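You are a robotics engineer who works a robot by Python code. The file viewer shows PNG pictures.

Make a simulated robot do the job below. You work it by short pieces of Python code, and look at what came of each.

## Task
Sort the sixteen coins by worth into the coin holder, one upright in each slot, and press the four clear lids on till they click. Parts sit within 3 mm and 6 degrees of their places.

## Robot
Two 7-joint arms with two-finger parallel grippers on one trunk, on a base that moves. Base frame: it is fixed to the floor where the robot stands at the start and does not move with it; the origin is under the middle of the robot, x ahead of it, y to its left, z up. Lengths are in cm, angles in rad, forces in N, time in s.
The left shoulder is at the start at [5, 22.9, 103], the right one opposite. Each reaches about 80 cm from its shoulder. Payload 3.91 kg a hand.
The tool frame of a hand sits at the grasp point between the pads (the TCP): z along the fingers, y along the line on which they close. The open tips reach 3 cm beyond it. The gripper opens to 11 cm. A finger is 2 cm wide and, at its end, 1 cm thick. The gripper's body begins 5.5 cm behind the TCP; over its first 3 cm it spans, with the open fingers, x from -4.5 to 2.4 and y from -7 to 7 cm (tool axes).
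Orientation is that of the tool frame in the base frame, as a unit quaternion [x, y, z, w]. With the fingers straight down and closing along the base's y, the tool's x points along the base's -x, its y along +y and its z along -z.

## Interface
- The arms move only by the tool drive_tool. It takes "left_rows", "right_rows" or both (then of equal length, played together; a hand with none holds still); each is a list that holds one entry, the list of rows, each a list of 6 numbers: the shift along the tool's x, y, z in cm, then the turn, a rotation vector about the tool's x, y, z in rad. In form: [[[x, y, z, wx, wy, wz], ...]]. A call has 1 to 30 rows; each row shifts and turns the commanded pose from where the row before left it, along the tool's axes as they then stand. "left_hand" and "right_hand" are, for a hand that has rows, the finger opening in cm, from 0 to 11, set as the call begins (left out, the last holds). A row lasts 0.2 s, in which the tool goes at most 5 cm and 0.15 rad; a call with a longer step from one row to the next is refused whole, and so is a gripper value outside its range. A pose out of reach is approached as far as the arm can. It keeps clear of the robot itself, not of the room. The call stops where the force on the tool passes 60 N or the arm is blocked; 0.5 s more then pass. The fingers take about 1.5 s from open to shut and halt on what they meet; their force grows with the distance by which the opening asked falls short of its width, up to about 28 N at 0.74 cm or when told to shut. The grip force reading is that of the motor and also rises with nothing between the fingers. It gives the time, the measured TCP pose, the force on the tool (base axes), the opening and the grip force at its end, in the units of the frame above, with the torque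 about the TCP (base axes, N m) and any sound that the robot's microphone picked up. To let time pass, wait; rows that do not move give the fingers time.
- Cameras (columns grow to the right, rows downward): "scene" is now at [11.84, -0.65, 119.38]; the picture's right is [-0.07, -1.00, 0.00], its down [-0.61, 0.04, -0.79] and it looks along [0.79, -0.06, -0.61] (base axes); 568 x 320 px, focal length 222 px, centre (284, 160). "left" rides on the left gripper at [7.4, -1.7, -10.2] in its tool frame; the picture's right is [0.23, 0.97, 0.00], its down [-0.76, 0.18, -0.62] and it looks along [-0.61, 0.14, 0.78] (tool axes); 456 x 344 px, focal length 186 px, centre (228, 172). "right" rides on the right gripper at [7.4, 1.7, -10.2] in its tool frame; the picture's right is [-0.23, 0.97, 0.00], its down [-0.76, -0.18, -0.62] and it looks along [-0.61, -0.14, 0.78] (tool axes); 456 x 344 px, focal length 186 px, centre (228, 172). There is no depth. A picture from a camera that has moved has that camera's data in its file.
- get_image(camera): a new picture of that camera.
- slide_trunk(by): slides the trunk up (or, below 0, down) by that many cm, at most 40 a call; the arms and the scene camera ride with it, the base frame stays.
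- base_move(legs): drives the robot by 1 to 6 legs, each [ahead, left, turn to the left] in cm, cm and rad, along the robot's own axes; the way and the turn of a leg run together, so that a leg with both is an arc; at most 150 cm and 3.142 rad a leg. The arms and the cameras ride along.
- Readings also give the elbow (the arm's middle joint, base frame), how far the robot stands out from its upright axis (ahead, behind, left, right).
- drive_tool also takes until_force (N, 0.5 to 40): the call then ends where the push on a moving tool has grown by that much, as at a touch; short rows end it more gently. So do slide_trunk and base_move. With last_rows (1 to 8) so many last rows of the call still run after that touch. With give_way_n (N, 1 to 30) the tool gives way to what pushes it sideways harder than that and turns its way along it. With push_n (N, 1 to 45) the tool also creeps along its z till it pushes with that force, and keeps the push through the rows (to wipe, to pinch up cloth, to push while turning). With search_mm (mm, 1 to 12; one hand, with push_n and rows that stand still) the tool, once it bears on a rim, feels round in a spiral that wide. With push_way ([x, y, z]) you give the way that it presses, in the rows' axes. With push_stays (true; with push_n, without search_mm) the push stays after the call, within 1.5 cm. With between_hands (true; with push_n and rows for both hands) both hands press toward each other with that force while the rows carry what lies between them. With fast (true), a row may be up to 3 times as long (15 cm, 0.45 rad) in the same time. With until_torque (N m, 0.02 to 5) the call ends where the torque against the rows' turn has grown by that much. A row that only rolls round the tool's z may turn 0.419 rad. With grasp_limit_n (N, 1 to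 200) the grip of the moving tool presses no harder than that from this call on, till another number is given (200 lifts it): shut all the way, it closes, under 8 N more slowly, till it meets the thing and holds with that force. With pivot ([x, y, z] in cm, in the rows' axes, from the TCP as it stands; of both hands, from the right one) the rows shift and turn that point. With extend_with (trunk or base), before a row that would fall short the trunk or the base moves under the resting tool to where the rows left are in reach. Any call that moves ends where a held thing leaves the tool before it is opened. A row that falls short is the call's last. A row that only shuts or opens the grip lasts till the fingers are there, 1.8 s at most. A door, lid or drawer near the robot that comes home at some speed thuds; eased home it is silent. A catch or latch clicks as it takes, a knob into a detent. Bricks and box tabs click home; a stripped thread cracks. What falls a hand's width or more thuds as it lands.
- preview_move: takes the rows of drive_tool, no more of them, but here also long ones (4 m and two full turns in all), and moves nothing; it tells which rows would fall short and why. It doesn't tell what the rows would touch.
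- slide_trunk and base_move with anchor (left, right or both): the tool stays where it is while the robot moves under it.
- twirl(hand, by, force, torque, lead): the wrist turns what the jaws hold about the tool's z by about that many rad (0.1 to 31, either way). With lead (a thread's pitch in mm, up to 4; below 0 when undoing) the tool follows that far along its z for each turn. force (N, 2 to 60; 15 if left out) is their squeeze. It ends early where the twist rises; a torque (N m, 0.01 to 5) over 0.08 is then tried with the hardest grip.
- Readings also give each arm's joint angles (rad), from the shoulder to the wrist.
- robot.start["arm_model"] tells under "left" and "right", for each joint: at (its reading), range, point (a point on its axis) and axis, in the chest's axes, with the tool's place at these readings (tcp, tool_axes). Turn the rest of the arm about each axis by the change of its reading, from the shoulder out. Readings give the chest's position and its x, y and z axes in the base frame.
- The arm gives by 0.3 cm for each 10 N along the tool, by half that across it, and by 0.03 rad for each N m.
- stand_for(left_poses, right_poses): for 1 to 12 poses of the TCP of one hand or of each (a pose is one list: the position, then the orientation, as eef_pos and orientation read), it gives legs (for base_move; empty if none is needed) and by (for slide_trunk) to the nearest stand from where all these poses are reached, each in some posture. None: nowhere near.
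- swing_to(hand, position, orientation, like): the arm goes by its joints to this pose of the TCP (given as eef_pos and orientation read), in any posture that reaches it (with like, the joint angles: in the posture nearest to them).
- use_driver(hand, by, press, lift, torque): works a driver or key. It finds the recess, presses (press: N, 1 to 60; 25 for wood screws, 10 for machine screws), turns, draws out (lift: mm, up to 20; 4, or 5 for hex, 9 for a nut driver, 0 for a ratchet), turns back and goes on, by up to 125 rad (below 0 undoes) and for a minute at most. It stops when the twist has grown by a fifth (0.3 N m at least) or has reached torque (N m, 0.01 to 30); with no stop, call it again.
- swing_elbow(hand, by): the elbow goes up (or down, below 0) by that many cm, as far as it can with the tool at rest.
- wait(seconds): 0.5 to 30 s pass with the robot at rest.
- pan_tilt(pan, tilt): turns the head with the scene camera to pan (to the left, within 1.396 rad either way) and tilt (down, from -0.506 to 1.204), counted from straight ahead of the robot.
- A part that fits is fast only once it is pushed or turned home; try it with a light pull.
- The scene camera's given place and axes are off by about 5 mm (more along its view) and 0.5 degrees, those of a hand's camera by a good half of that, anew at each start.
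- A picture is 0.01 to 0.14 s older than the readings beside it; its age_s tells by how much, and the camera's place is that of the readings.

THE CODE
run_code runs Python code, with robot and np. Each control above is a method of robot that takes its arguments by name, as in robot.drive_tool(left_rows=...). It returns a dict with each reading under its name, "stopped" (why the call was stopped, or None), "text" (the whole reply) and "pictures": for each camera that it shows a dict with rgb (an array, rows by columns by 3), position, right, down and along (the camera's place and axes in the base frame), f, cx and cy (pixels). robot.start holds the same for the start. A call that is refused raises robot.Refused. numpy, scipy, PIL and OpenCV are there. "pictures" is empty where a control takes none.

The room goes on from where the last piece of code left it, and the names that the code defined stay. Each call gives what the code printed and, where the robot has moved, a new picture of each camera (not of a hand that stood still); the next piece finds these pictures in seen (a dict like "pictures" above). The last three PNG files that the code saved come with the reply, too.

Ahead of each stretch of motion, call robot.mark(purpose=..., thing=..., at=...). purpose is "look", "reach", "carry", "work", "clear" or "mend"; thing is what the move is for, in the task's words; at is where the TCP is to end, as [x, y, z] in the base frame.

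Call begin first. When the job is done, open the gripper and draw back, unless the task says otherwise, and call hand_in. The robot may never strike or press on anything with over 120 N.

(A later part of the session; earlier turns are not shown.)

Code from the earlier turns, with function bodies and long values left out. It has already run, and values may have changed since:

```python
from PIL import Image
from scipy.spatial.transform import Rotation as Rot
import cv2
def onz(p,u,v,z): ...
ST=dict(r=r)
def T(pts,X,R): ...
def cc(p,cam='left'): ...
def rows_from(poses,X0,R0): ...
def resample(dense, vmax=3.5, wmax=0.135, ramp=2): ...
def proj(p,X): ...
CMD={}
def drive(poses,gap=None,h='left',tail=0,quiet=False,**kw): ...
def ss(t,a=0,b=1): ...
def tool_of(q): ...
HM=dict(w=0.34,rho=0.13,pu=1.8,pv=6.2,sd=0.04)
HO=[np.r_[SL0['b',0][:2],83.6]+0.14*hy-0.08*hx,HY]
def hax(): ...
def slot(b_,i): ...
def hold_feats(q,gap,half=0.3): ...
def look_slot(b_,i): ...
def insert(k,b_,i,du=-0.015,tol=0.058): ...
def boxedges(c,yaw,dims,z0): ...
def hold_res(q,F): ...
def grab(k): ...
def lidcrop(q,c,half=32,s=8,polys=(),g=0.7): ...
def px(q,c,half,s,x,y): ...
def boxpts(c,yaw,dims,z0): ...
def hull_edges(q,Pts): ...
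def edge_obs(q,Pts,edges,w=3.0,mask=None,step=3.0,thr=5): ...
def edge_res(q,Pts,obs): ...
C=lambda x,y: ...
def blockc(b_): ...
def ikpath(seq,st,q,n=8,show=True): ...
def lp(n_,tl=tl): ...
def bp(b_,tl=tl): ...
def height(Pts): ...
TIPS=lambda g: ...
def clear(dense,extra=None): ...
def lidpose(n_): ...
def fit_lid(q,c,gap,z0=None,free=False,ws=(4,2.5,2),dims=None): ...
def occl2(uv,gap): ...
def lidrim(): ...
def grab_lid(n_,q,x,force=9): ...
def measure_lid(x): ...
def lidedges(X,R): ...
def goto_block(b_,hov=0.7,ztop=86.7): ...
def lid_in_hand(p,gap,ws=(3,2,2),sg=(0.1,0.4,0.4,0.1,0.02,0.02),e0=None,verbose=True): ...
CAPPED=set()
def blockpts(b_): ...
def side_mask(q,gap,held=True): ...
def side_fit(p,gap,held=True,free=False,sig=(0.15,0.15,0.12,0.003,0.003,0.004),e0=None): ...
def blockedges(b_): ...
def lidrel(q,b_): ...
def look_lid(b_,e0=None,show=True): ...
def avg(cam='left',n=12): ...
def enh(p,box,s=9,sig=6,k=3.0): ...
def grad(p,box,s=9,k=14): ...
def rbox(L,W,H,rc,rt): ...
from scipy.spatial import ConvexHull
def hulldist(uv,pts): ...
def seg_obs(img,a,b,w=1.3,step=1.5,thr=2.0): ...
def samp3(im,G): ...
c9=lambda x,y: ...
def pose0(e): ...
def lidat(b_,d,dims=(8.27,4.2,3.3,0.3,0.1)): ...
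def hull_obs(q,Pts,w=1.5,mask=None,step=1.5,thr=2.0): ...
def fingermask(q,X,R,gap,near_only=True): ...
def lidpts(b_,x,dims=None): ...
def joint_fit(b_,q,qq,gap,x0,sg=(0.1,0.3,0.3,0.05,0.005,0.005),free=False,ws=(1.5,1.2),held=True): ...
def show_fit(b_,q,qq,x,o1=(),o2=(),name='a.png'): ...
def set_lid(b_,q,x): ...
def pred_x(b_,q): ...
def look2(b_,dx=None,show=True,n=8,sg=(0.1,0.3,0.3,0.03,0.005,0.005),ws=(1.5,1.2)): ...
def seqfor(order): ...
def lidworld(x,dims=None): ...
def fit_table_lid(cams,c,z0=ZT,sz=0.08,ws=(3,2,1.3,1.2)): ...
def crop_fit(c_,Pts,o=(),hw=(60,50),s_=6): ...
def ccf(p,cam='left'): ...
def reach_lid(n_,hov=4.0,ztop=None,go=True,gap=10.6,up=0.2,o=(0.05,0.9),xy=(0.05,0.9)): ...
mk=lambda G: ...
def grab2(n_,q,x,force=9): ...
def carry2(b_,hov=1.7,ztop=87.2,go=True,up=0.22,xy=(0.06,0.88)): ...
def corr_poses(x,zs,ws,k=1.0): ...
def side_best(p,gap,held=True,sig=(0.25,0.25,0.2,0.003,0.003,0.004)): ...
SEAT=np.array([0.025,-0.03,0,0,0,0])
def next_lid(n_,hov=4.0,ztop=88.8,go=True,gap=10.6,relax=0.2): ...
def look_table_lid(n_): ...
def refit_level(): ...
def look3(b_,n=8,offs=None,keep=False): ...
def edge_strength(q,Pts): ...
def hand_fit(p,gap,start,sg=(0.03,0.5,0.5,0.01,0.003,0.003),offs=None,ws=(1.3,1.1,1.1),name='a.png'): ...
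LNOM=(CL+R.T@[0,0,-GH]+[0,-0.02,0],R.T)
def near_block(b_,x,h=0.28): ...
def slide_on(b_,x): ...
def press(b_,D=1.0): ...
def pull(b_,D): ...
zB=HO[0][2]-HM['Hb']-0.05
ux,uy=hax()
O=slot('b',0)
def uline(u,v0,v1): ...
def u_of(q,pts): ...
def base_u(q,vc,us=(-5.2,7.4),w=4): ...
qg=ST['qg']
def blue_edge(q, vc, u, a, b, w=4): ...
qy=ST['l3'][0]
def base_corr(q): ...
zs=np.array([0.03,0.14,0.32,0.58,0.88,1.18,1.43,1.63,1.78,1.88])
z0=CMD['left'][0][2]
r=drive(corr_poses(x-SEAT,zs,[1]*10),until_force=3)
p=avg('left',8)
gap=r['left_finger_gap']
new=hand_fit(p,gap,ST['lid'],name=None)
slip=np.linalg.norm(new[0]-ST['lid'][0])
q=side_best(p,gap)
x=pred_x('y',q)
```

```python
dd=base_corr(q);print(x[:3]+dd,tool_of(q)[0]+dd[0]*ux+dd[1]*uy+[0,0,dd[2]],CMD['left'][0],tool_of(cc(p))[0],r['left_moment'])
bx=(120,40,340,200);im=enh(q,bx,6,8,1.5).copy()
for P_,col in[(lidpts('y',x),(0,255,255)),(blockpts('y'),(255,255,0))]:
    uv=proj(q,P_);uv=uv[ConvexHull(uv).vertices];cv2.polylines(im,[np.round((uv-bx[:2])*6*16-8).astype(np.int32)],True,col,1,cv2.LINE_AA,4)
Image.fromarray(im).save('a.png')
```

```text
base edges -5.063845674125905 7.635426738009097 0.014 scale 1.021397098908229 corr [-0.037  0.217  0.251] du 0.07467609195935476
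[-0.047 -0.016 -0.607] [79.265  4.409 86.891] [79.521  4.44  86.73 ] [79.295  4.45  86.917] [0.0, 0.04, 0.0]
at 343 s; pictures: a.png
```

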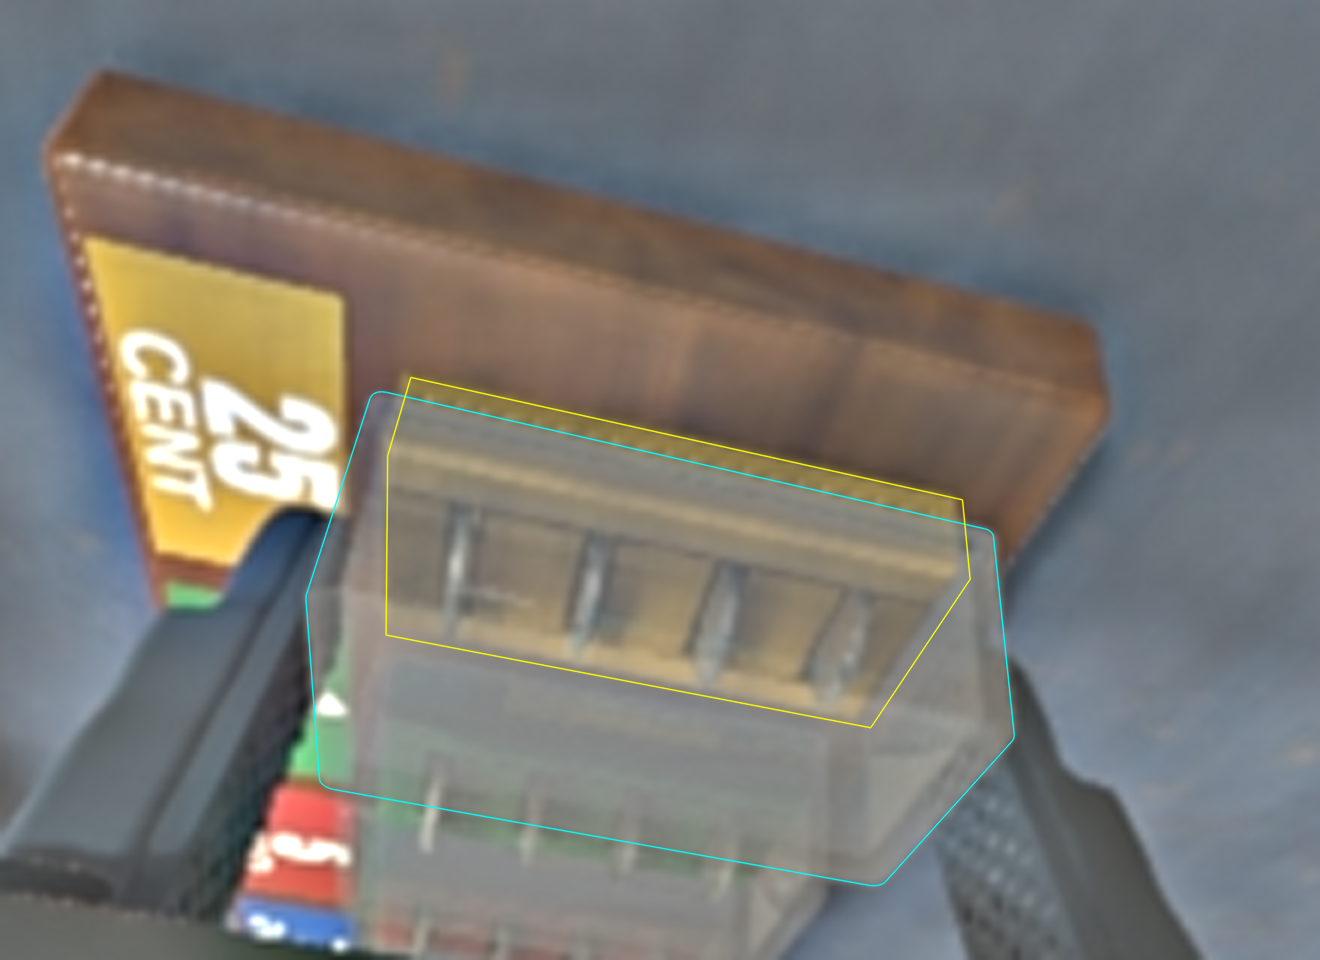

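```python
Xc,Rc=CMD['left'];z0=Xc[2]
r=drive([(Xc+[0,0,-z],Rc) for z in(0.12,0.32,0.52,0.68,0.8,0.9,1.0)],until_force=3.5)
def look_y():
    p=avg('left',8);gap=ST['r']['left_finger_gap'];new=hand_fit(p,gap,ST['lid'],name=None);slip=np.linalg.norm(new[0]-ST['lid'][0])
    q=side_best(p,gap);dd=base_corr(q);x=pred_x('y',q);print('  lid (as held)',x[:3]+dd,np.degrees(x[3:]),'slip',slip)
    Image.fromarray(np.hstack([crop_fit(q,lidpts('y',x),(),(70,65),6),enh(q,(160,70,300,200),6,8,2.5)])).save('b.png');return x[:3]+dd,slip
print('went',z0-CMD['left'][0][2]);x,slip=look_y()
```

```text
t 344.1 pos [79.44, 4.44, 86.56] F [-1.2, -0.1, -0.4] gap 8.28 8.4 q [1.64, 2.21, -1.53, 1.52, 1.88, -1.67, -1.56] elb [49.56, 4.85, 101.38] chz 102.8
   ["stopped in row 4 (left hand): the force on the tool changed by as much as was asked; the commanded pose now lies on the row's line, as far along as the tool got"]
went 0.1700000000000017
  in hand: shift [-0. -0.  0.] turn [-0. -0.  0.] mad 0.18 grid [[180.09, -0.0, 0.0], [171.32, 0.1, 0.1], [160.3, -0.1, -0.1], [156.6, 0.15, -0.05]]
  side score 12 tool-cmd [-0.19 -0.23 -0.2 ]
  base edges -5.058672425995716 7.588583062309924 0.018 scale 1.0255980051951756 corr [-0.046  0.259  0.292] du 0.10212434298122197
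  lid (as held) [-0.053  0.036 -0.841] [ 0.236 -0.079  0.002] slip 5.265082366964639e-15
at 344 s; pictures: scene, b.png
```

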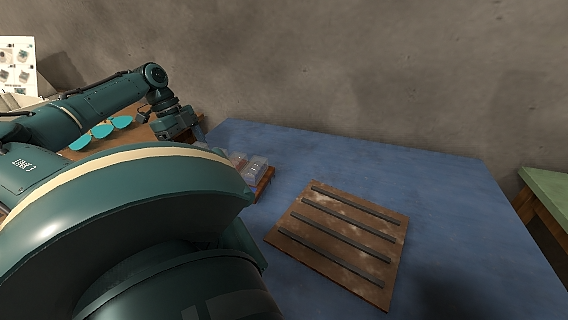

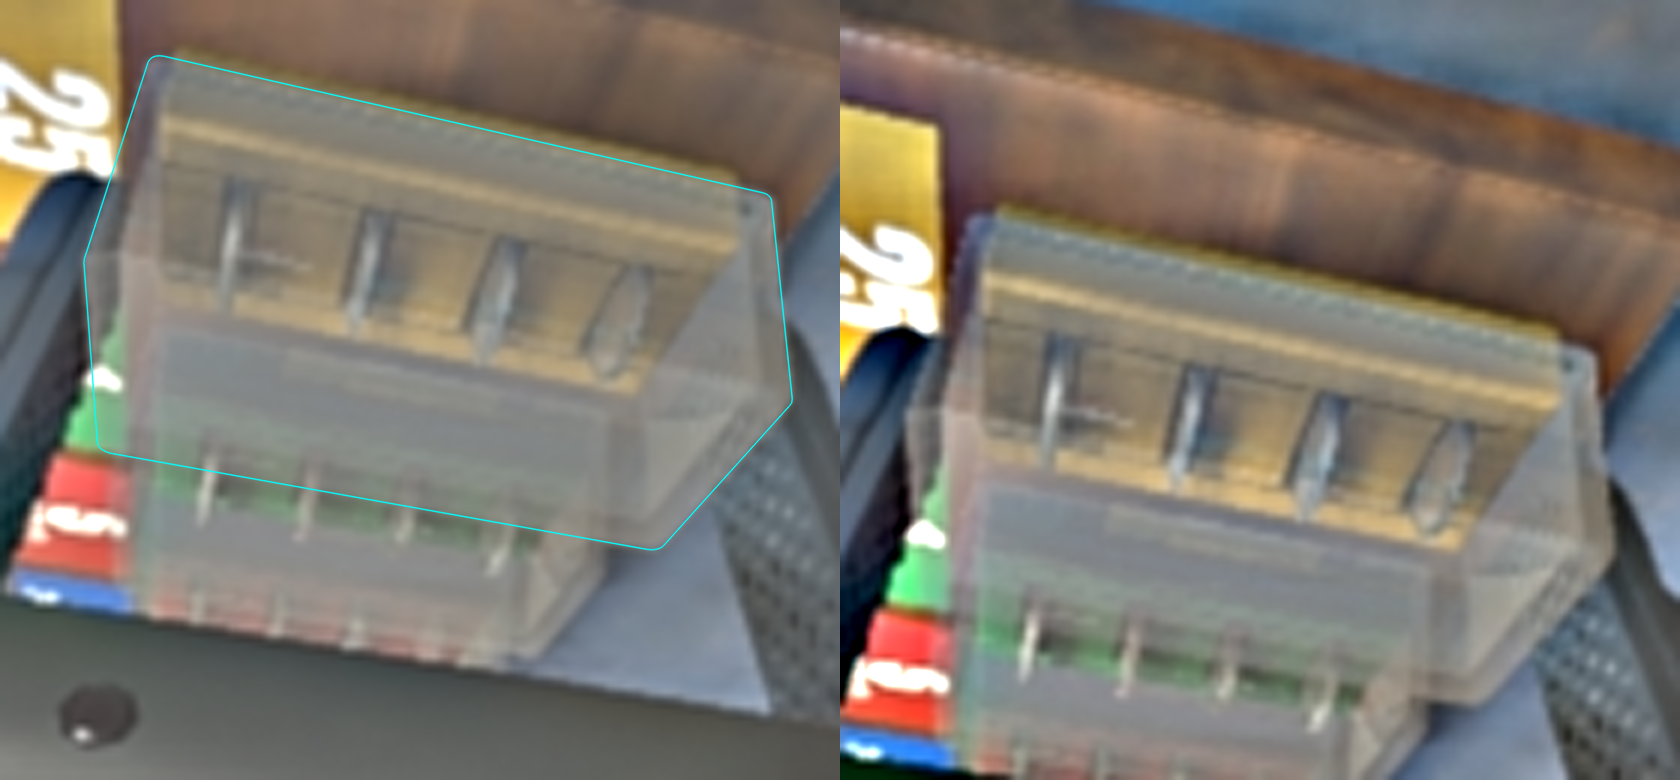

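```python
Xc,Rc=CMD['left'];z0=Xc[2]
r=drive([(Xc-0.09*ux+[0,0,-z],Rc) for z in(0.05,0.2,0.38,0.53,0.65,0.76)],until_force=6)
print('went',z0-CMD['left'][0][2]);x,slip=look_y()
```

```text
t 346.2 pos [79.4, 4.46, 85.99] F [-1.0, -0.2, 0.5] gap 8.28 8.3 q [1.64, 2.21, -1.54, 1.52, 1.88, -1.66, -1.57] elb [49.56, 4.85, 101.38] chz 102.8
   ["stopped in row 6 (left hand): the force on the tool changed by as much as was asked; the commanded pose now lies on the row's line, as far along as the tool got"]
went 0.5700000000000074
  in hand: shift [-0. -0.  0.] turn [0. 0. 0.] mad 0.11 grid [[188.33, -0.0, 0.0], [180.66, 0.1, 0.1], [167.42, -0.1, -0.1], [155.52, 0.2, 0.2]]
  side score 10 tool-cmd [-0.07 -0.07  0.11]
  base edges -5.11353520385363 7.731662142363695 0.019 scale 1.0097937501769656 corr [-0.017  0.101  0.109] du 0.034382456456091504
  lid (as held) [ 0.017  0.016 -1.284] [ 0.17  -0.026 -0.025] slip 5.2369227564963494e-15
at 346 s; pictures: scene, left, b.png
```

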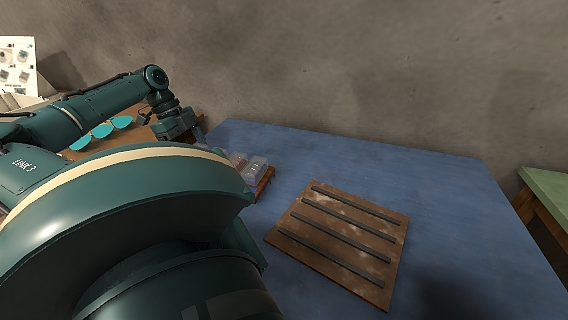

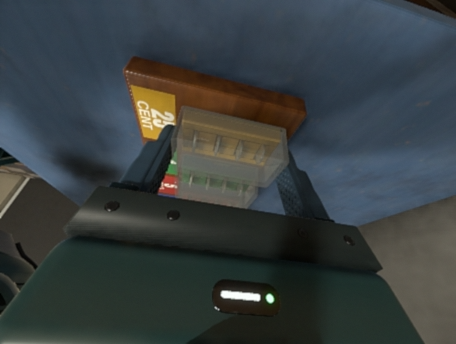

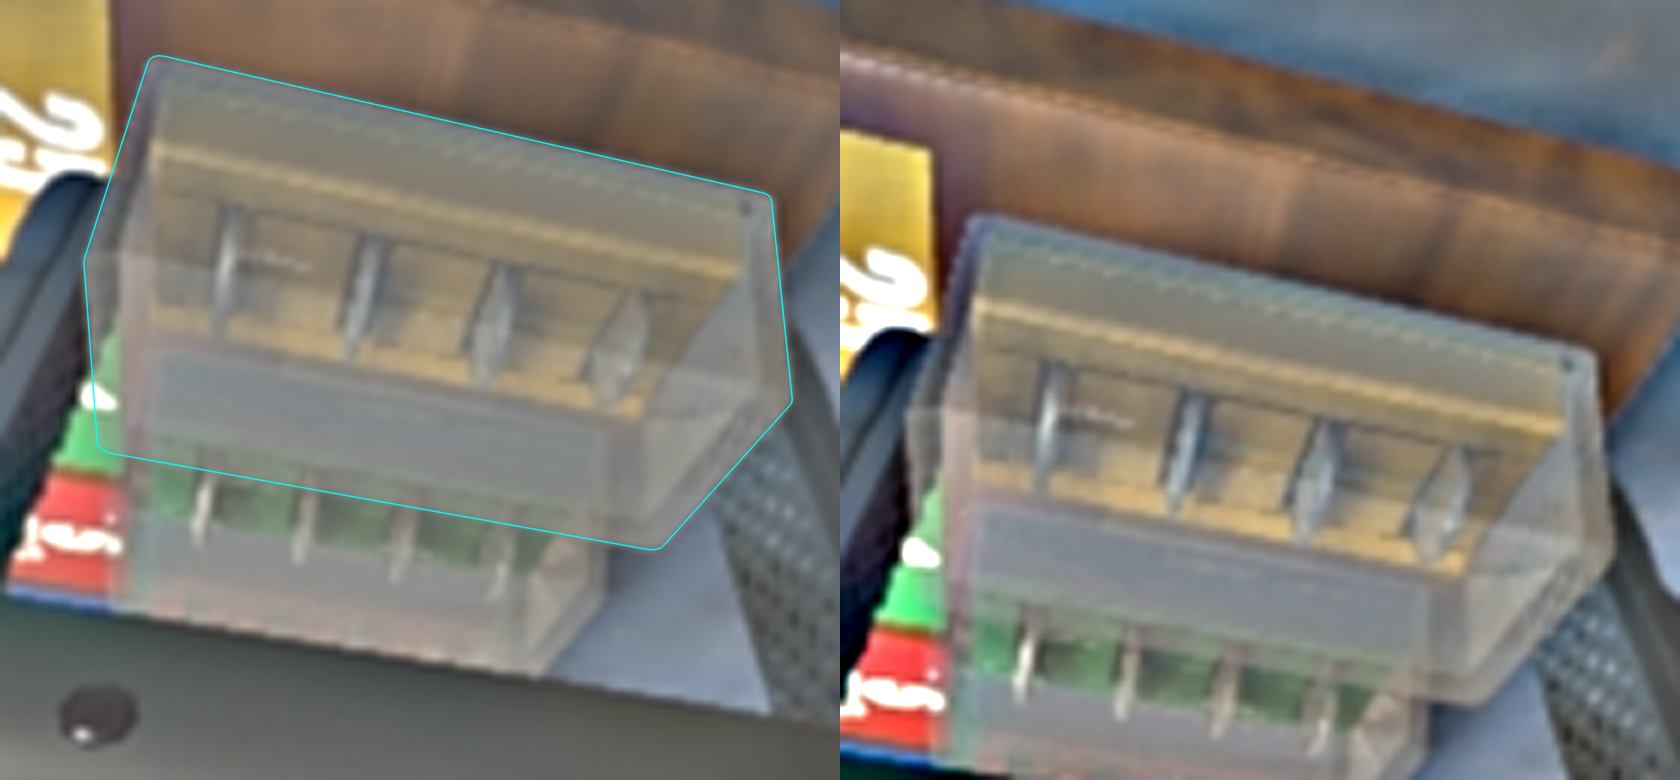

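```python
Xc,Rc=CMD['left']
robot.mark(purpose="work",thing="press the clear lid on the yellow block till it clicks",at=(Xc+[0,0,-0.2]).tolist())
r=drive([(Xc-0.04*ux+[0,0,-z*1.02/1.12],Rc) for z in(0.04,0.15,0.35,0.55,0.75,0.92,1.05,1.12)],gap=0,grasp_limit_n=22,until_force=24,tail=1)
if 'snap' in r['text']:
    Xc,Rc=CMD['left'];D=0.96
    robot.mark(purpose="work",thing="light pull on the yellow block's lid",at=(Xc+[0,0,D]).tolist())
    r=drive([(Xc+[0,0,z*D],Rc) for z in(0.26,0.6,0.86,1)],tail=2)
x,slip=look_y()
```

```text
t 348.1 pos [79.3, 4.48, 85.99] F [0.2, 1.3, 22.8] gap 8.26 21.6 q [1.64, 2.21, -1.56, 1.51, 1.88, -1.65, -1.58] elb [49.43, 4.84, 101.67] chz 102.71
   ['heard: snap']
t 349.4 pos [79.31, 4.48, 85.99] F [-0.7, 0.7, -0.3] gap 8.26 21.9 q [1.64, 2.21, -1.55, 1.52, 1.88, -1.65, -1.57] elb [49.36, 4.73, 101.56] chz 102.74
  in hand: shift [-0.006  0.023  0.047] turn [0.35 0.21 0.15] mad 0.07 grid [[190.41, 0.05, 0.05], [182.71, -0.05, -0.05], [171.93, 0.15, 0.15], [147.16, 0.25, 0.25]]
  side score 10 tool-cmd [-0.08 -0.02  0.11]
  base edges -5.132499816270775 7.791785388272794 0.015 scale 1.003614497414527 corr [-0.007  0.037  0.04 ] du 0.00492973620143955
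  lid (as held) [ 0.012 -0.001 -1.419] [ 0.13  -0.37  -0.063] slip 0.05969395619496166
at 349 s; pictures: scene, b.png
```

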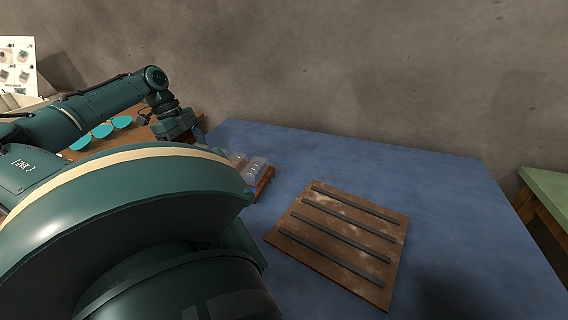

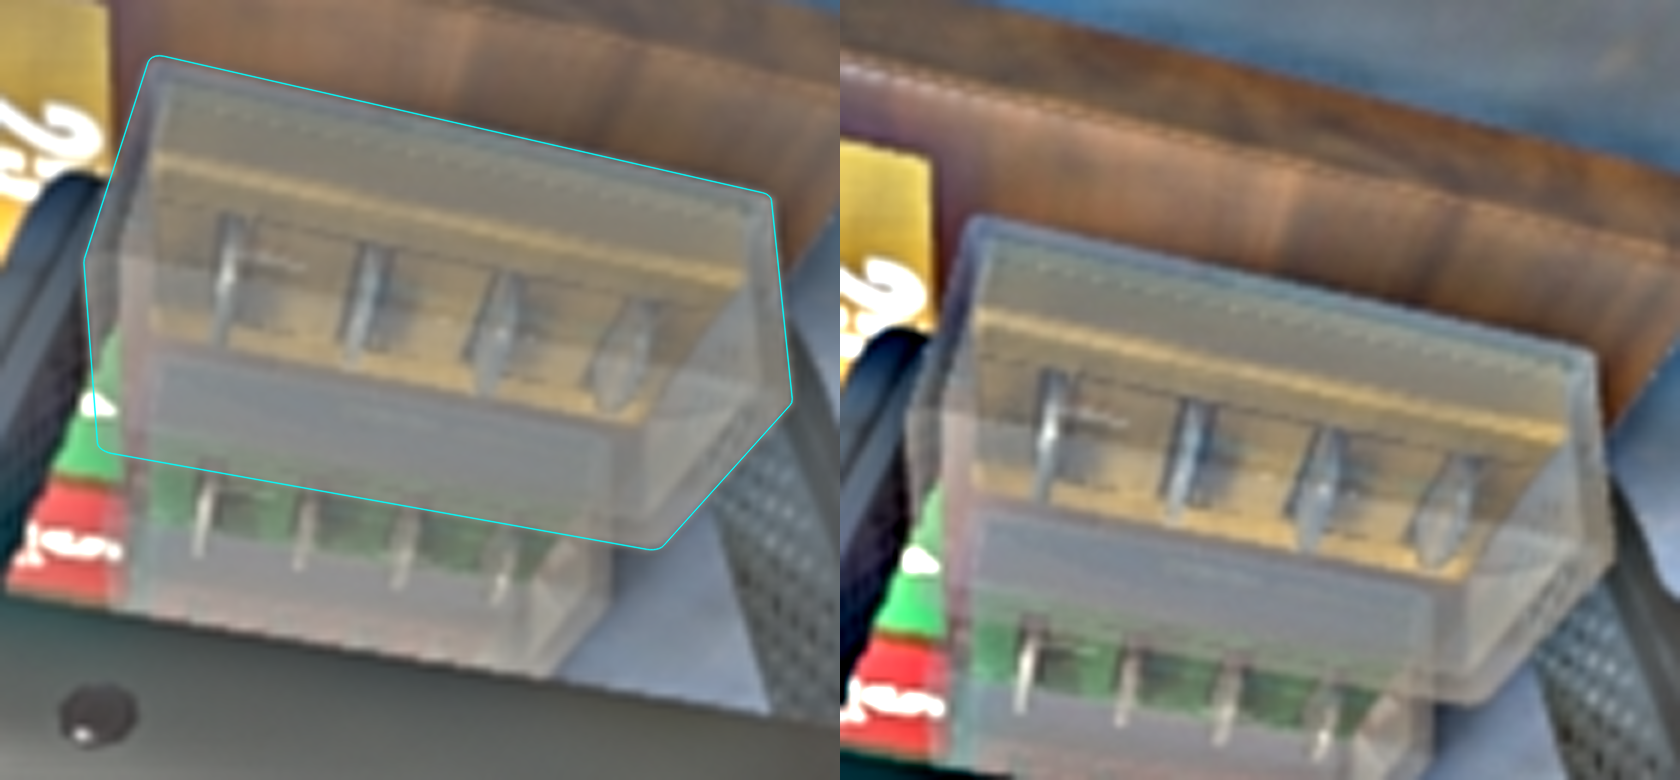

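```python
Xc,Rc=CMD['left']
r=drive([(Xc+[0,0,0.17],Rc)],tail=2)
if r['left_force'][2]<-1.8:
    CAPPED.add('y');Xc,Rc=CMD['left'];Xs=Xc-[0,0,0.14]
    dense=[(Xs+[0,0,14*t]+(-2.5*ux-2.0*uy)*ss(t,0.35,1.0),Rc) for t in np.linspace(0,1,60)]
    poses=[(Xs,Rc)]*2+resample(dense,vmax=3.0,wmax=0.13,ramp=2)
    pv=robot.preview_move(left_rows=[rows_from(poses,*CMD['left'])])['text'];print(pv);assert pv.startswith('every row')
    robot.mark(purpose="clear",thing="coin holder with its four lids",at=poses[-1][0].tolist())
    r=drive(poses,gap=11,tail=1,grasp_limit_n=200)
    p=ccf(avg('left',12));Image.fromarray(enh(p,(140,10,330,170),7,10,1.5)).save('a.png')
```

```text
t 350.1 pos [79.38, 4.39, 86.26] F [0.6, 0.1, -1.0] gap 8.26 21.6 q [1.64, 2.21, -1.54, 1.52, 1.88, -1.66, -1.57] elb [49.31, 4.9, 101.78] chz 102.76
   ['heard: pop']
at 350 s; pictures: scene
```

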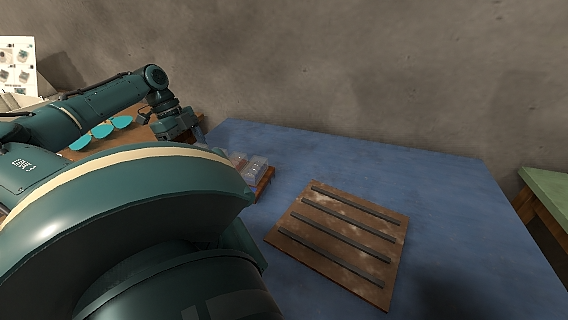

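```python
print(ST['r']['text'][:700]);print(CMD['left'][0])
x,slip=look_y()
```

```text
t: 350.1
left_eef_pos: [79.38, 4.39, 86.26]
left_orientation: [0.655, 0.735, -0.118, 0.129]
left_force: [0.6, 0.1, -1.0]
left_mean force: [-0.08, 0.39, -0.4]
left_moment: [-0.01, -0.02, -0.04]
left_finger_gap: 8.26
left_grasp_force: 21.6
left_joint angles: [1.637, 2.21, -1.541, 1.518, 1.878, -1.658, -1.567]
left_elbow: [49.31, 4.9, 101.78]
right_eef_pos: [45.21, -83.26, 109.46]
right_orientation: [0.274, 0.962, 0.001, 0.0]
right_force: [0.1, -0.4, -0.9]
right_mean force: [-0.07, 0.12, 0.17]
right_moment: [0.0, 0.0, 0.03]
right_finger_gap: 11.0
right_grasp_force: 0.0
right_joint angles: [-0.077, 2.218, 0.672, 1.984, -0.745, 1.728, -2.402]
right_elbow: [16.09, -87.13, 122.07]
left joints allow
[79.392  4.425 86.1  ]
  in hand: shift [-0.008  0.021  0.049] turn [0.44 0.24 0.12] mad 0.09 grid [[185.42, -0.0, 0.05], [172.93, 0.1, 0.15], [172.03, -0.1, -0.05], [151.9, 0.2, 0.25]]
  side score 12 tool-cmd [-0.06  0.02  0.18]
  base edges -5.137550134026857 7.804261892355337 0.02 scale 1.0022553235635245 corr [-0.004  0.023  0.026] du -0.00069917190425417
  lid (as held) [ 0.009  0.02  -1.189] [ 0.112 -0.029  0.103] slip 0.06301064684920729
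at 350 s; pictures: b.png
```

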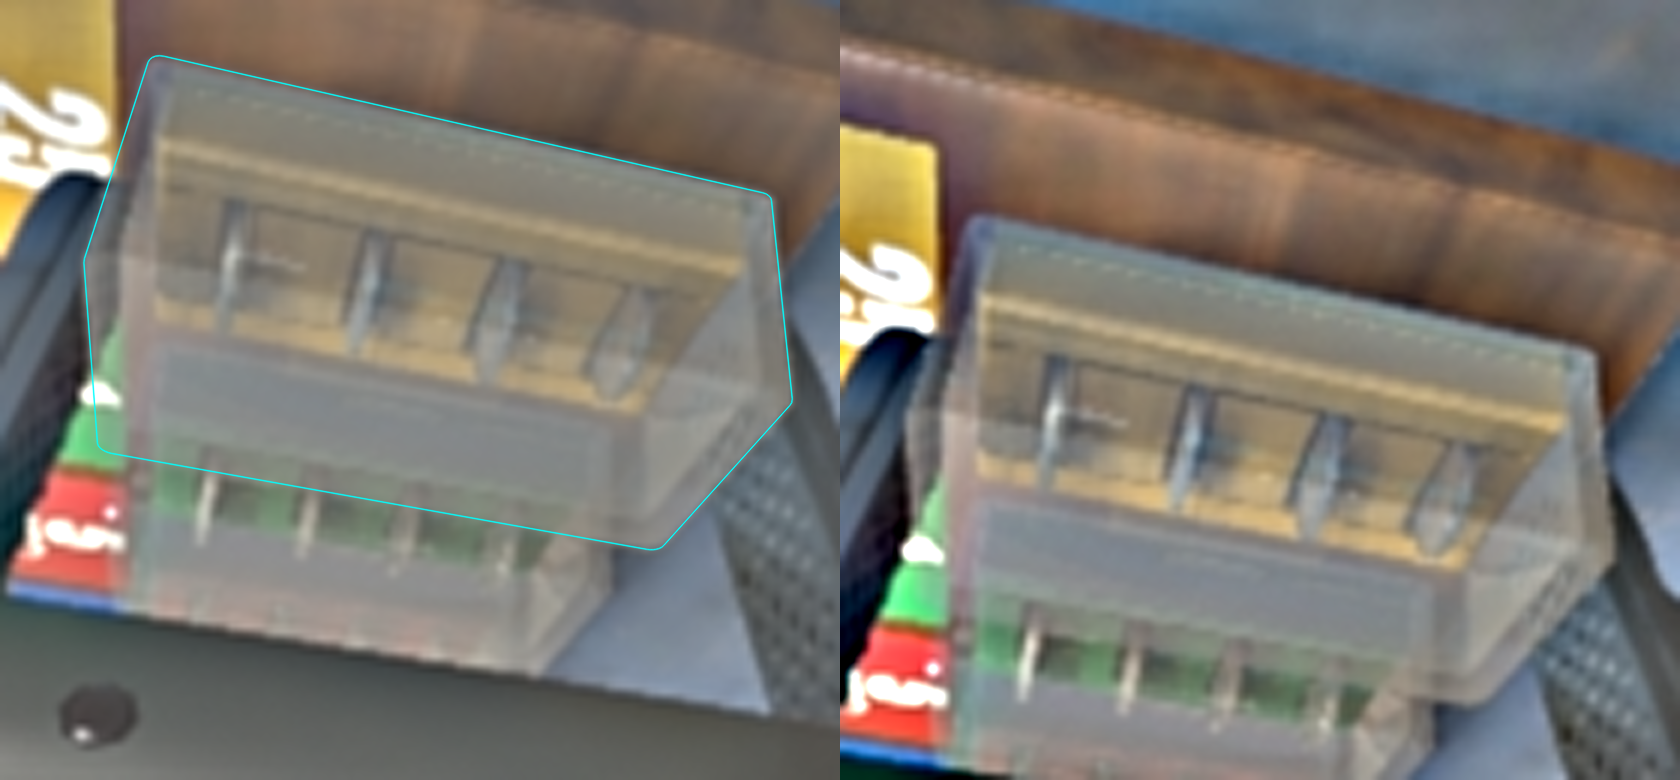

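```python
Xc,Rc=CMD['left'];z0=Xc[2]
robot.mark(purpose="mend",thing="lift the yellow block's lid clear and set it on again",at=(Xc+[0,0,1.35]).tolist())
r=drive([(Xc+[0,0,z],Rc) for z in(0.1,0.45,0.9,1.25,1.38)],gap=0,grasp_limit_n=9)
x,slip=look_y()
```

```text
t 351.4 pos [79.33, 4.33, 87.58] F [-0.2, -0.6, 0.0] gap 8.28 8.8 q [1.62, 2.21, -1.5, 1.52, 1.89, -1.69, -1.56] elb [49.13, 4.81, 101.97] chz 102.75
  in hand: shift [-0.011  0.06   0.02 ] turn [-0.3   0.04 -0.06] mad 0.15 grid [[169.53, 0.05, 0.0], [161.26, 0.15, 0.1], [156.19, -0.05, -0.1], [146.25, -0.0, 0.25]]
  side score 43 tool-cmd [-0.08 -0.24 -0.03]
  base edges -5.097067556952122 7.735894167895944 0.006 scale 1.0107565407044468 corr [-0.019  0.108  0.135] du 0.025292252312801855
  lid (as held) [-0.042 -0.12   0.085] [ 0.585 -0.235 -0.321] slip 0.05448563904625329
at 351 s; pictures: scene, left, b.png
```

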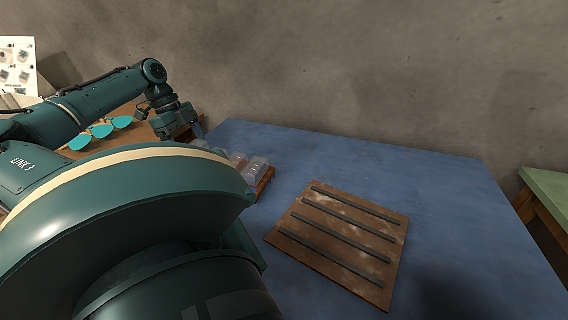

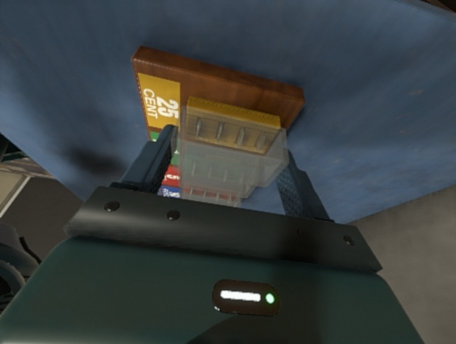

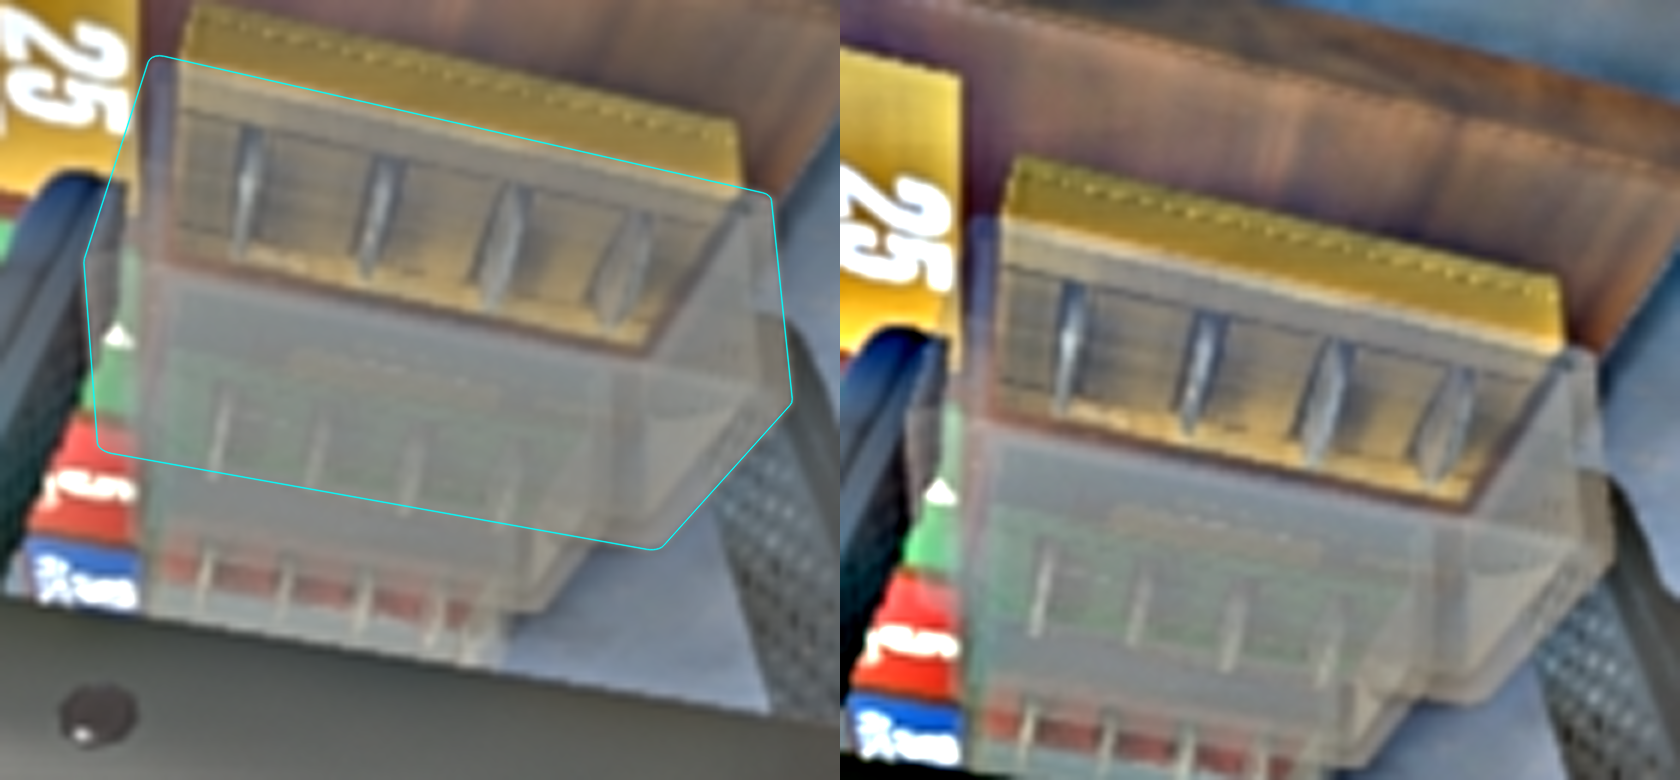

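```python
Xc,Rc=CMD['left'];z0=Xc[2]
robot.mark(purpose="mend",thing="set the yellow block's lid on again",at=(Xc+[0,0,-1.45]).tolist())
d=0.07*uy+0.01*ux
r=drive([(Xc+d*a_+[0,0,-z],Rc) for z,a_ in zip((0.02,0.14,0.35,0.65,0.95,1.2,1.4,1.55,1.67,1.77),(1,1,1,0.9,0.7,0.5,0.4,0.4,0.4,0.4))],until_force=5)
print('went',z0-CMD['left'][0][2]);x,slip=look_y()
```

```text
t 354.1 pos [79.37, 4.37, 86.21] F [0.9, 0.0, 0.7] gap 8.28 9.4 q [1.63, 2.21, -1.54, 1.52, 1.88, -1.65, -1.57] elb [49.64, 4.64, 101.47] chz 102.75
   ["stopped in row 10 (left hand): the force on the tool changed by as much as was asked; the commanded pose now lies on the row's line, as far along as the tool got"]
went 1.269999999999996
  in hand: shift [-0. -0.  0.] turn [-0.  0.  0.] mad 0.19 grid [[184.83, -0.0, 0.0], [179.55, 0.1, 0.1], [162.97, -0.1, -0.1], [154.81, 0.2, 0.2]]
  side score 12 tool-cmd [-0.05 -0.04 -0.06]
  base edges -5.133935133894745 7.781673877776285 0.017 scale 1.0042886857506228 corr [-0.007  0.044  0.048] du 0.011674048160657202
  lid (as held) [ 0.02   0.014 -1.302] [ 0.147 -0.037 -0.022] slip 5.1836881399578164e-15
at 354 s; pictures: scene, left, b.png
```

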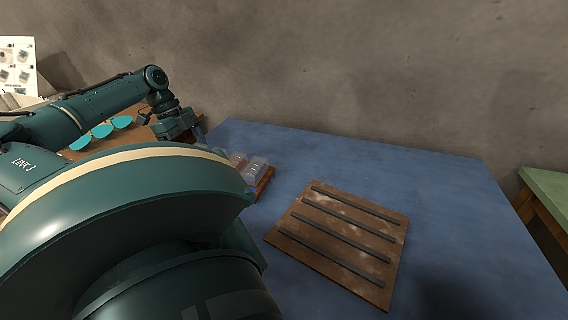

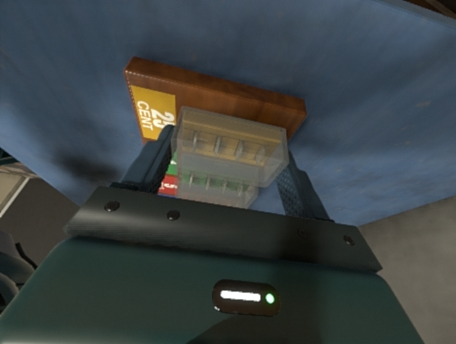

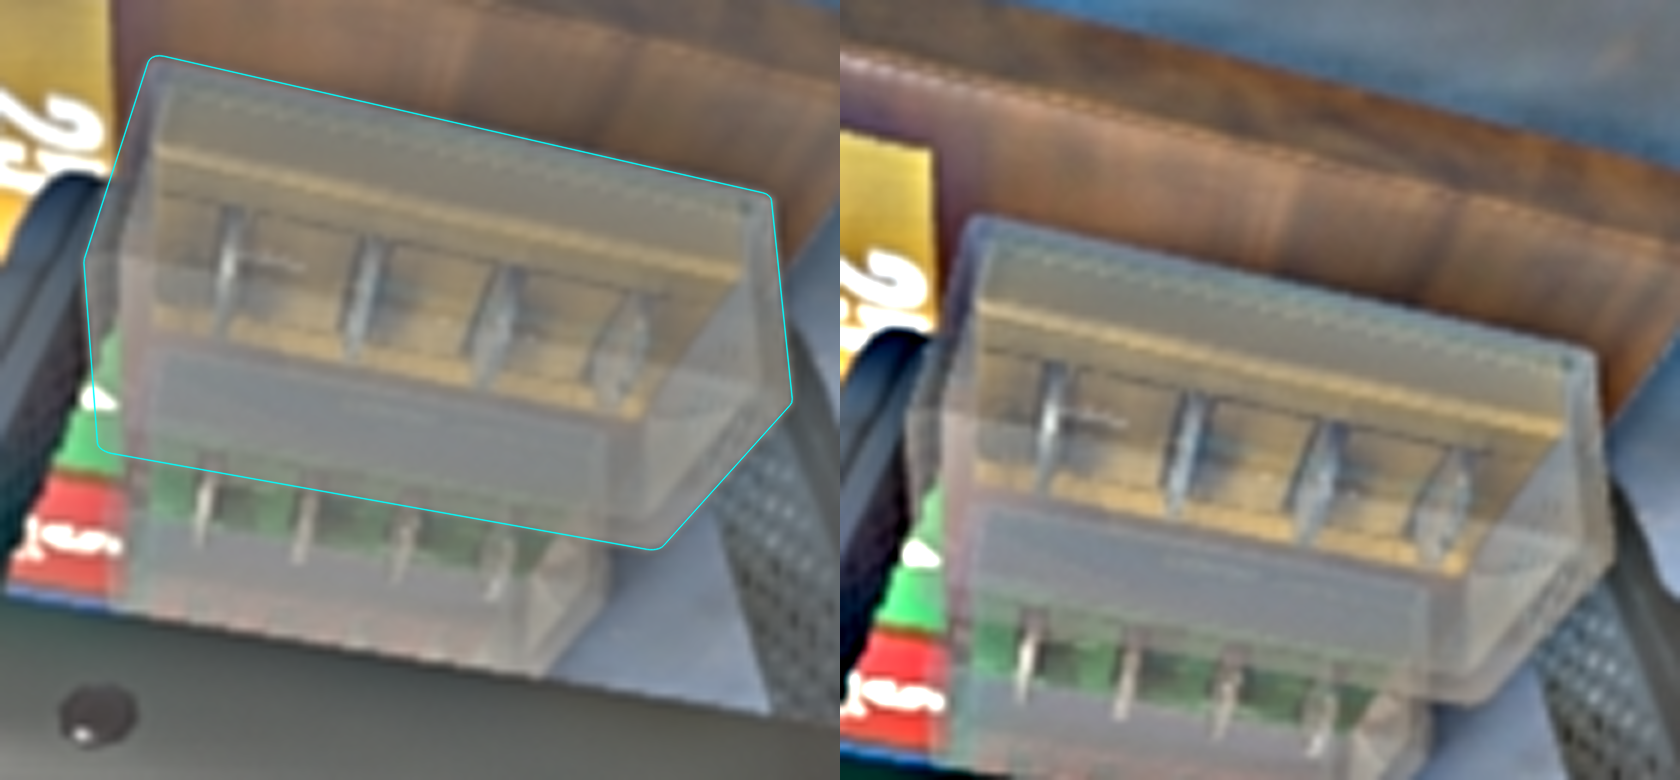

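```python
Xc,Rc=CMD['left']
robot.mark(purpose="work",thing="press the clear lid on the yellow block till it clicks",at=(Xc+[0,0,-0.2]).tolist())
r=drive([(Xc+[0,0,-z*1.15/1.12],Rc) for z in(0.04,0.15,0.35,0.55,0.75,0.92,1.05,1.12)],gap=0,grasp_limit_n=24,until_force=30,tail=2)
Fp=r.get('left_mean force',r['left_force']);print(Fp)
if 'snap' in r['text']:
    Xc,Rc=CMD['left'];D=(Fp[2]+4.5)/24.8;print(D)
    robot.mark(purpose="work",thing="light pull on the yellow block's lid",at=(Xc+[0,0,D]).tolist())
    r=drive([(Xc+[0,0,z*D],Rc) for z in(0.26,0.58,0.82,0.94,1)],tail=3);print(r.get('left_mean force'))
x,slip=look_y()
```

```text
t 356.4 pos [79.29, 4.39, 85.97] F [0.3, 1.5, 23.0] gap 8.25 22.1 q [1.63, 2.21, -1.55, 1.51, 1.88, -1.64, -1.58] elb [49.64, 4.64, 101.47] chz 102.8
   ['heard: snap']
[0.09, 1.06, 23.2]
1.1169354838709677
t 358.0 pos [79.24, 4.38, 85.97] F [-1.0, -0.8, -2.4] gap 8.25 22.3 q [1.63, 2.22, -1.55, 1.52, 1.88, -1.64, -1.57] elb [49.06, 4.68, 101.98] chz 102.75
[1.32, 0.47, -3.06]
  in hand: shift [-0.006  0.024  0.052] turn [0.39 0.25 0.16] mad 0.07 grid [[189.43, 0.05, 0.05], [180.49, -0.05, -0.05], [170.9, 0.15, 0.15], [146.99, 0.2, 0.3]]
  side score 10 tool-cmd [-0.08 -0.06 -0.19]
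  base edges -5.11795256270066 7.755139901384353 0.019 scale 1.0076055956397534 corr [-0.014  0.079  0.084] du 0.021663913557336212
  lid (as held) [ 0.002  0.024 -1.42 ] [ 0.115 -0.391  0.166] slip 0.06584951551069661
at 358 s; pictures: scene, b.png
```

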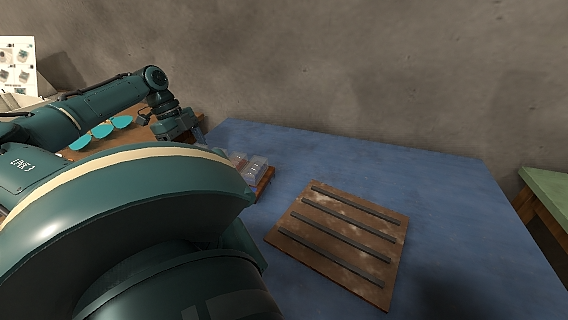

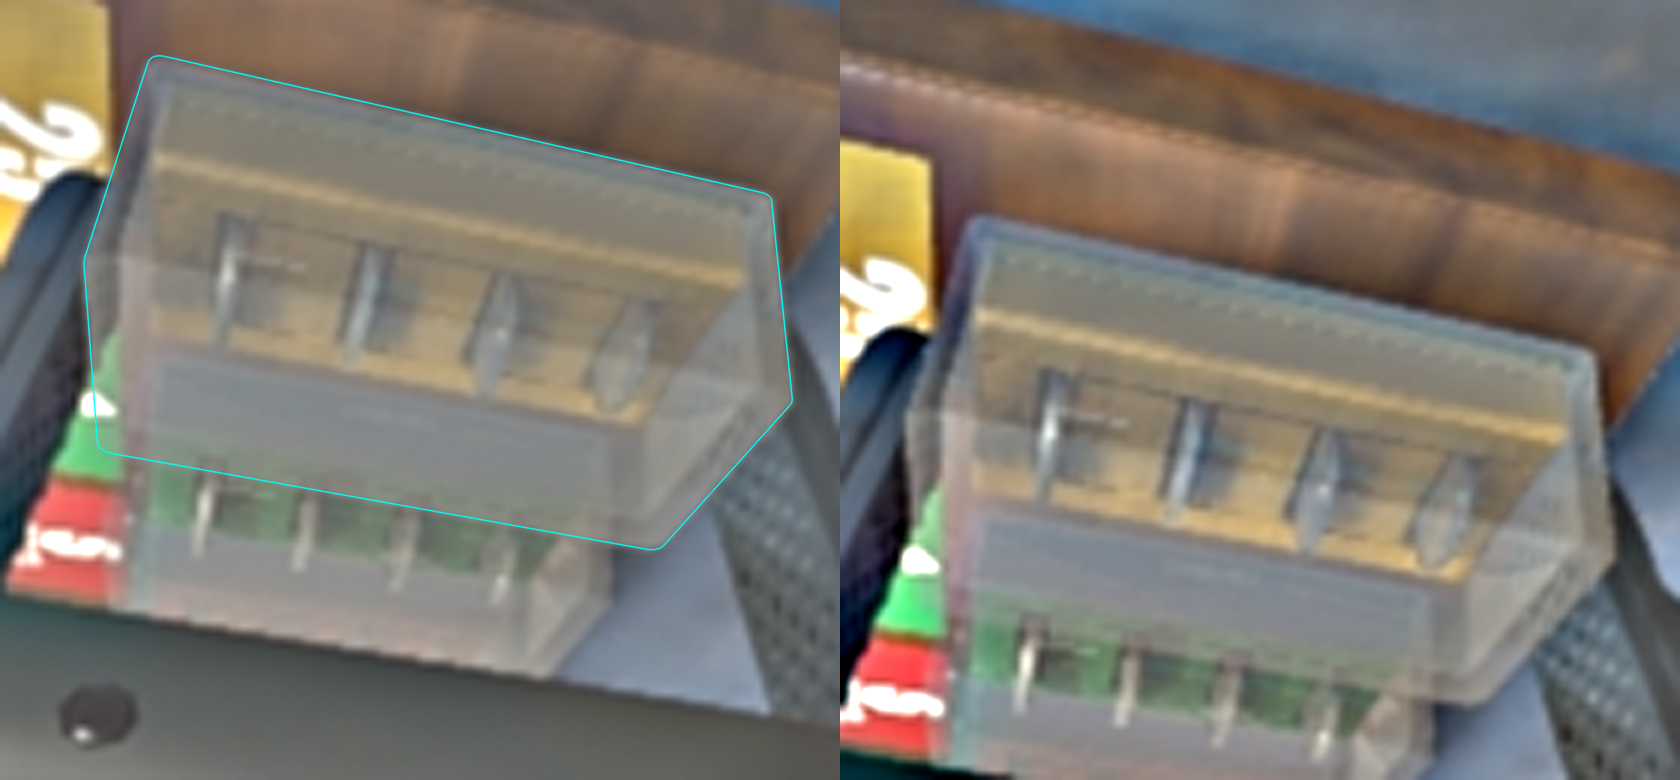

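```python
Xc,Rc=CMD['left']
r=drive([(Xc+[0,0,z],Rc) for z in(0.06,0.12)],tail=3);print(r.get('left_mean force'))
x,slip=look_y()
```

```text
t 359.1 pos [79.31, 4.41, 86.02] F [0.4, -1.9, -6.1] gap 8.25 21.8 q [1.63, 2.22, -1.54, 1.52, 1.88, -1.64, -1.57] elb [49.17, 5.03, 102.03] chz 102.75
[0.6, -2.01, -5.62]
  in hand: shift [-0.007  0.025  0.052] turn [0.37 0.26 0.16] mad 0.08 grid [[189.31, 0.05, 0.05], [180.46, -0.05, -0.05], [170.93, 0.15, 0.15], [147.53, 0.2, 0.3]]
  side score 13 tool-cmd [-0.06  0.04 -0.16]
  base edges -5.166227140951384 7.886724656401105 0.015 scale 0.9937215889076438 corr [ 0.011 -0.065 -0.07 ] du -0.039367603170611165
  lid (as held) [ 0.059 -0.012 -1.43 ] [ 0.249 -0.339 -0.022] slip 0.06609886470080141
at 359 s; pictures: scene, b.png
```

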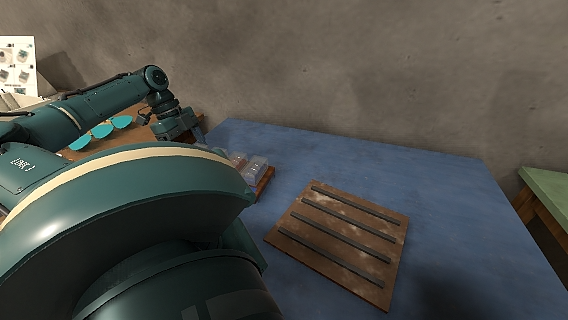

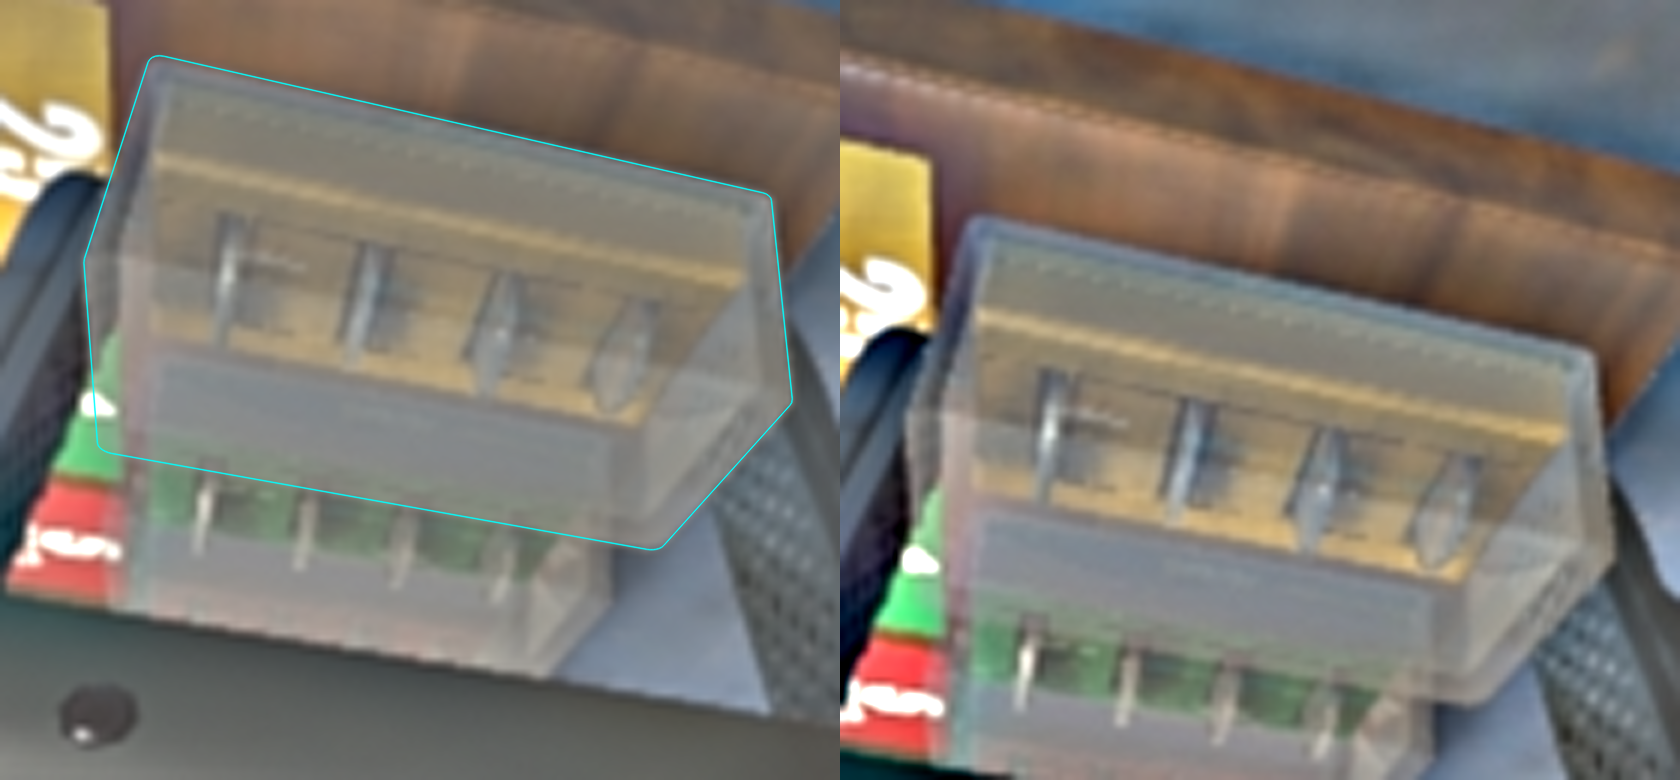

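```python
CAPPED.add('y');Xc,Rc=CMD['left'];Xs=Xc-[0,0,0.2]
X1=Xs-18.6*uy-0.03*ux+[0,0,0.05]
dense=[(Xs+(X1-Xs)*ss(t,0.04,0.97)+[0,0,1.3*np.sin(np.pi*t)**0.7],Rc) for t in np.linspace(0,1,80)]
poses=[(Xs,Rc)]*2+resample(dense,vmax=2.6,wmax=0.13,ramp=2)
for X,R in poses:
    tp=T(TIPS(10.8),X,R);uu=(tp-slot('b',0))@ux-HM['ub'];assert np.abs(uu).min()>5.1 and tp[:,2].min()>82.65,(uu,tp[:,2].min())
pv=robot.preview_move(left_rows=[rows_from(poses,*CMD['left'])])['text'];print(pv,len(poses));assert pv.startswith('every row')
robot.mark(purpose="reach",thing="clear lid on the blue block, to try it with a light pull",at=X1.tolist())
r=drive(poses,gap=10.8,tail=1);assert not r['stopped']
pose=hand_fit(avg('left',10),10.8,ST['lid'],sg=(0.3,0.5,0.5,0.004,0.004,0.01));print(pose[0],ST['lid'][0],np.degrees(Rot.from_matrix(LNOM[1].T@pose[1]).as_rotvec()))
```

```text
every row is in reach 12
t 361.9 pos [81.45, -14.15, 86.21] F [0.0, -1.1, 0.1] gap 10.75 0.0 q [1.59, 2.08, -1.54, 2.01, 1.87, -1.42, -0.98] elb [53.26, 4.59, 102.31] chz 102.77
  in hand: shift [ 0.022  0.099 -0.017] turn [ 0.08  0.28 -0.31] mad 0.09 grid [[147.73, 0.1, 0.0], [135.51, 0.2, 0.1], [135.04, -0.0, -0.1], [128.33, 0.05, 0.3]]
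[0.734 0.014 3.93 ] [0.633 0.002 3.949] [ 0.302  0.192 -0.202]
at 362 s; pictures: scene, left, a.png
```

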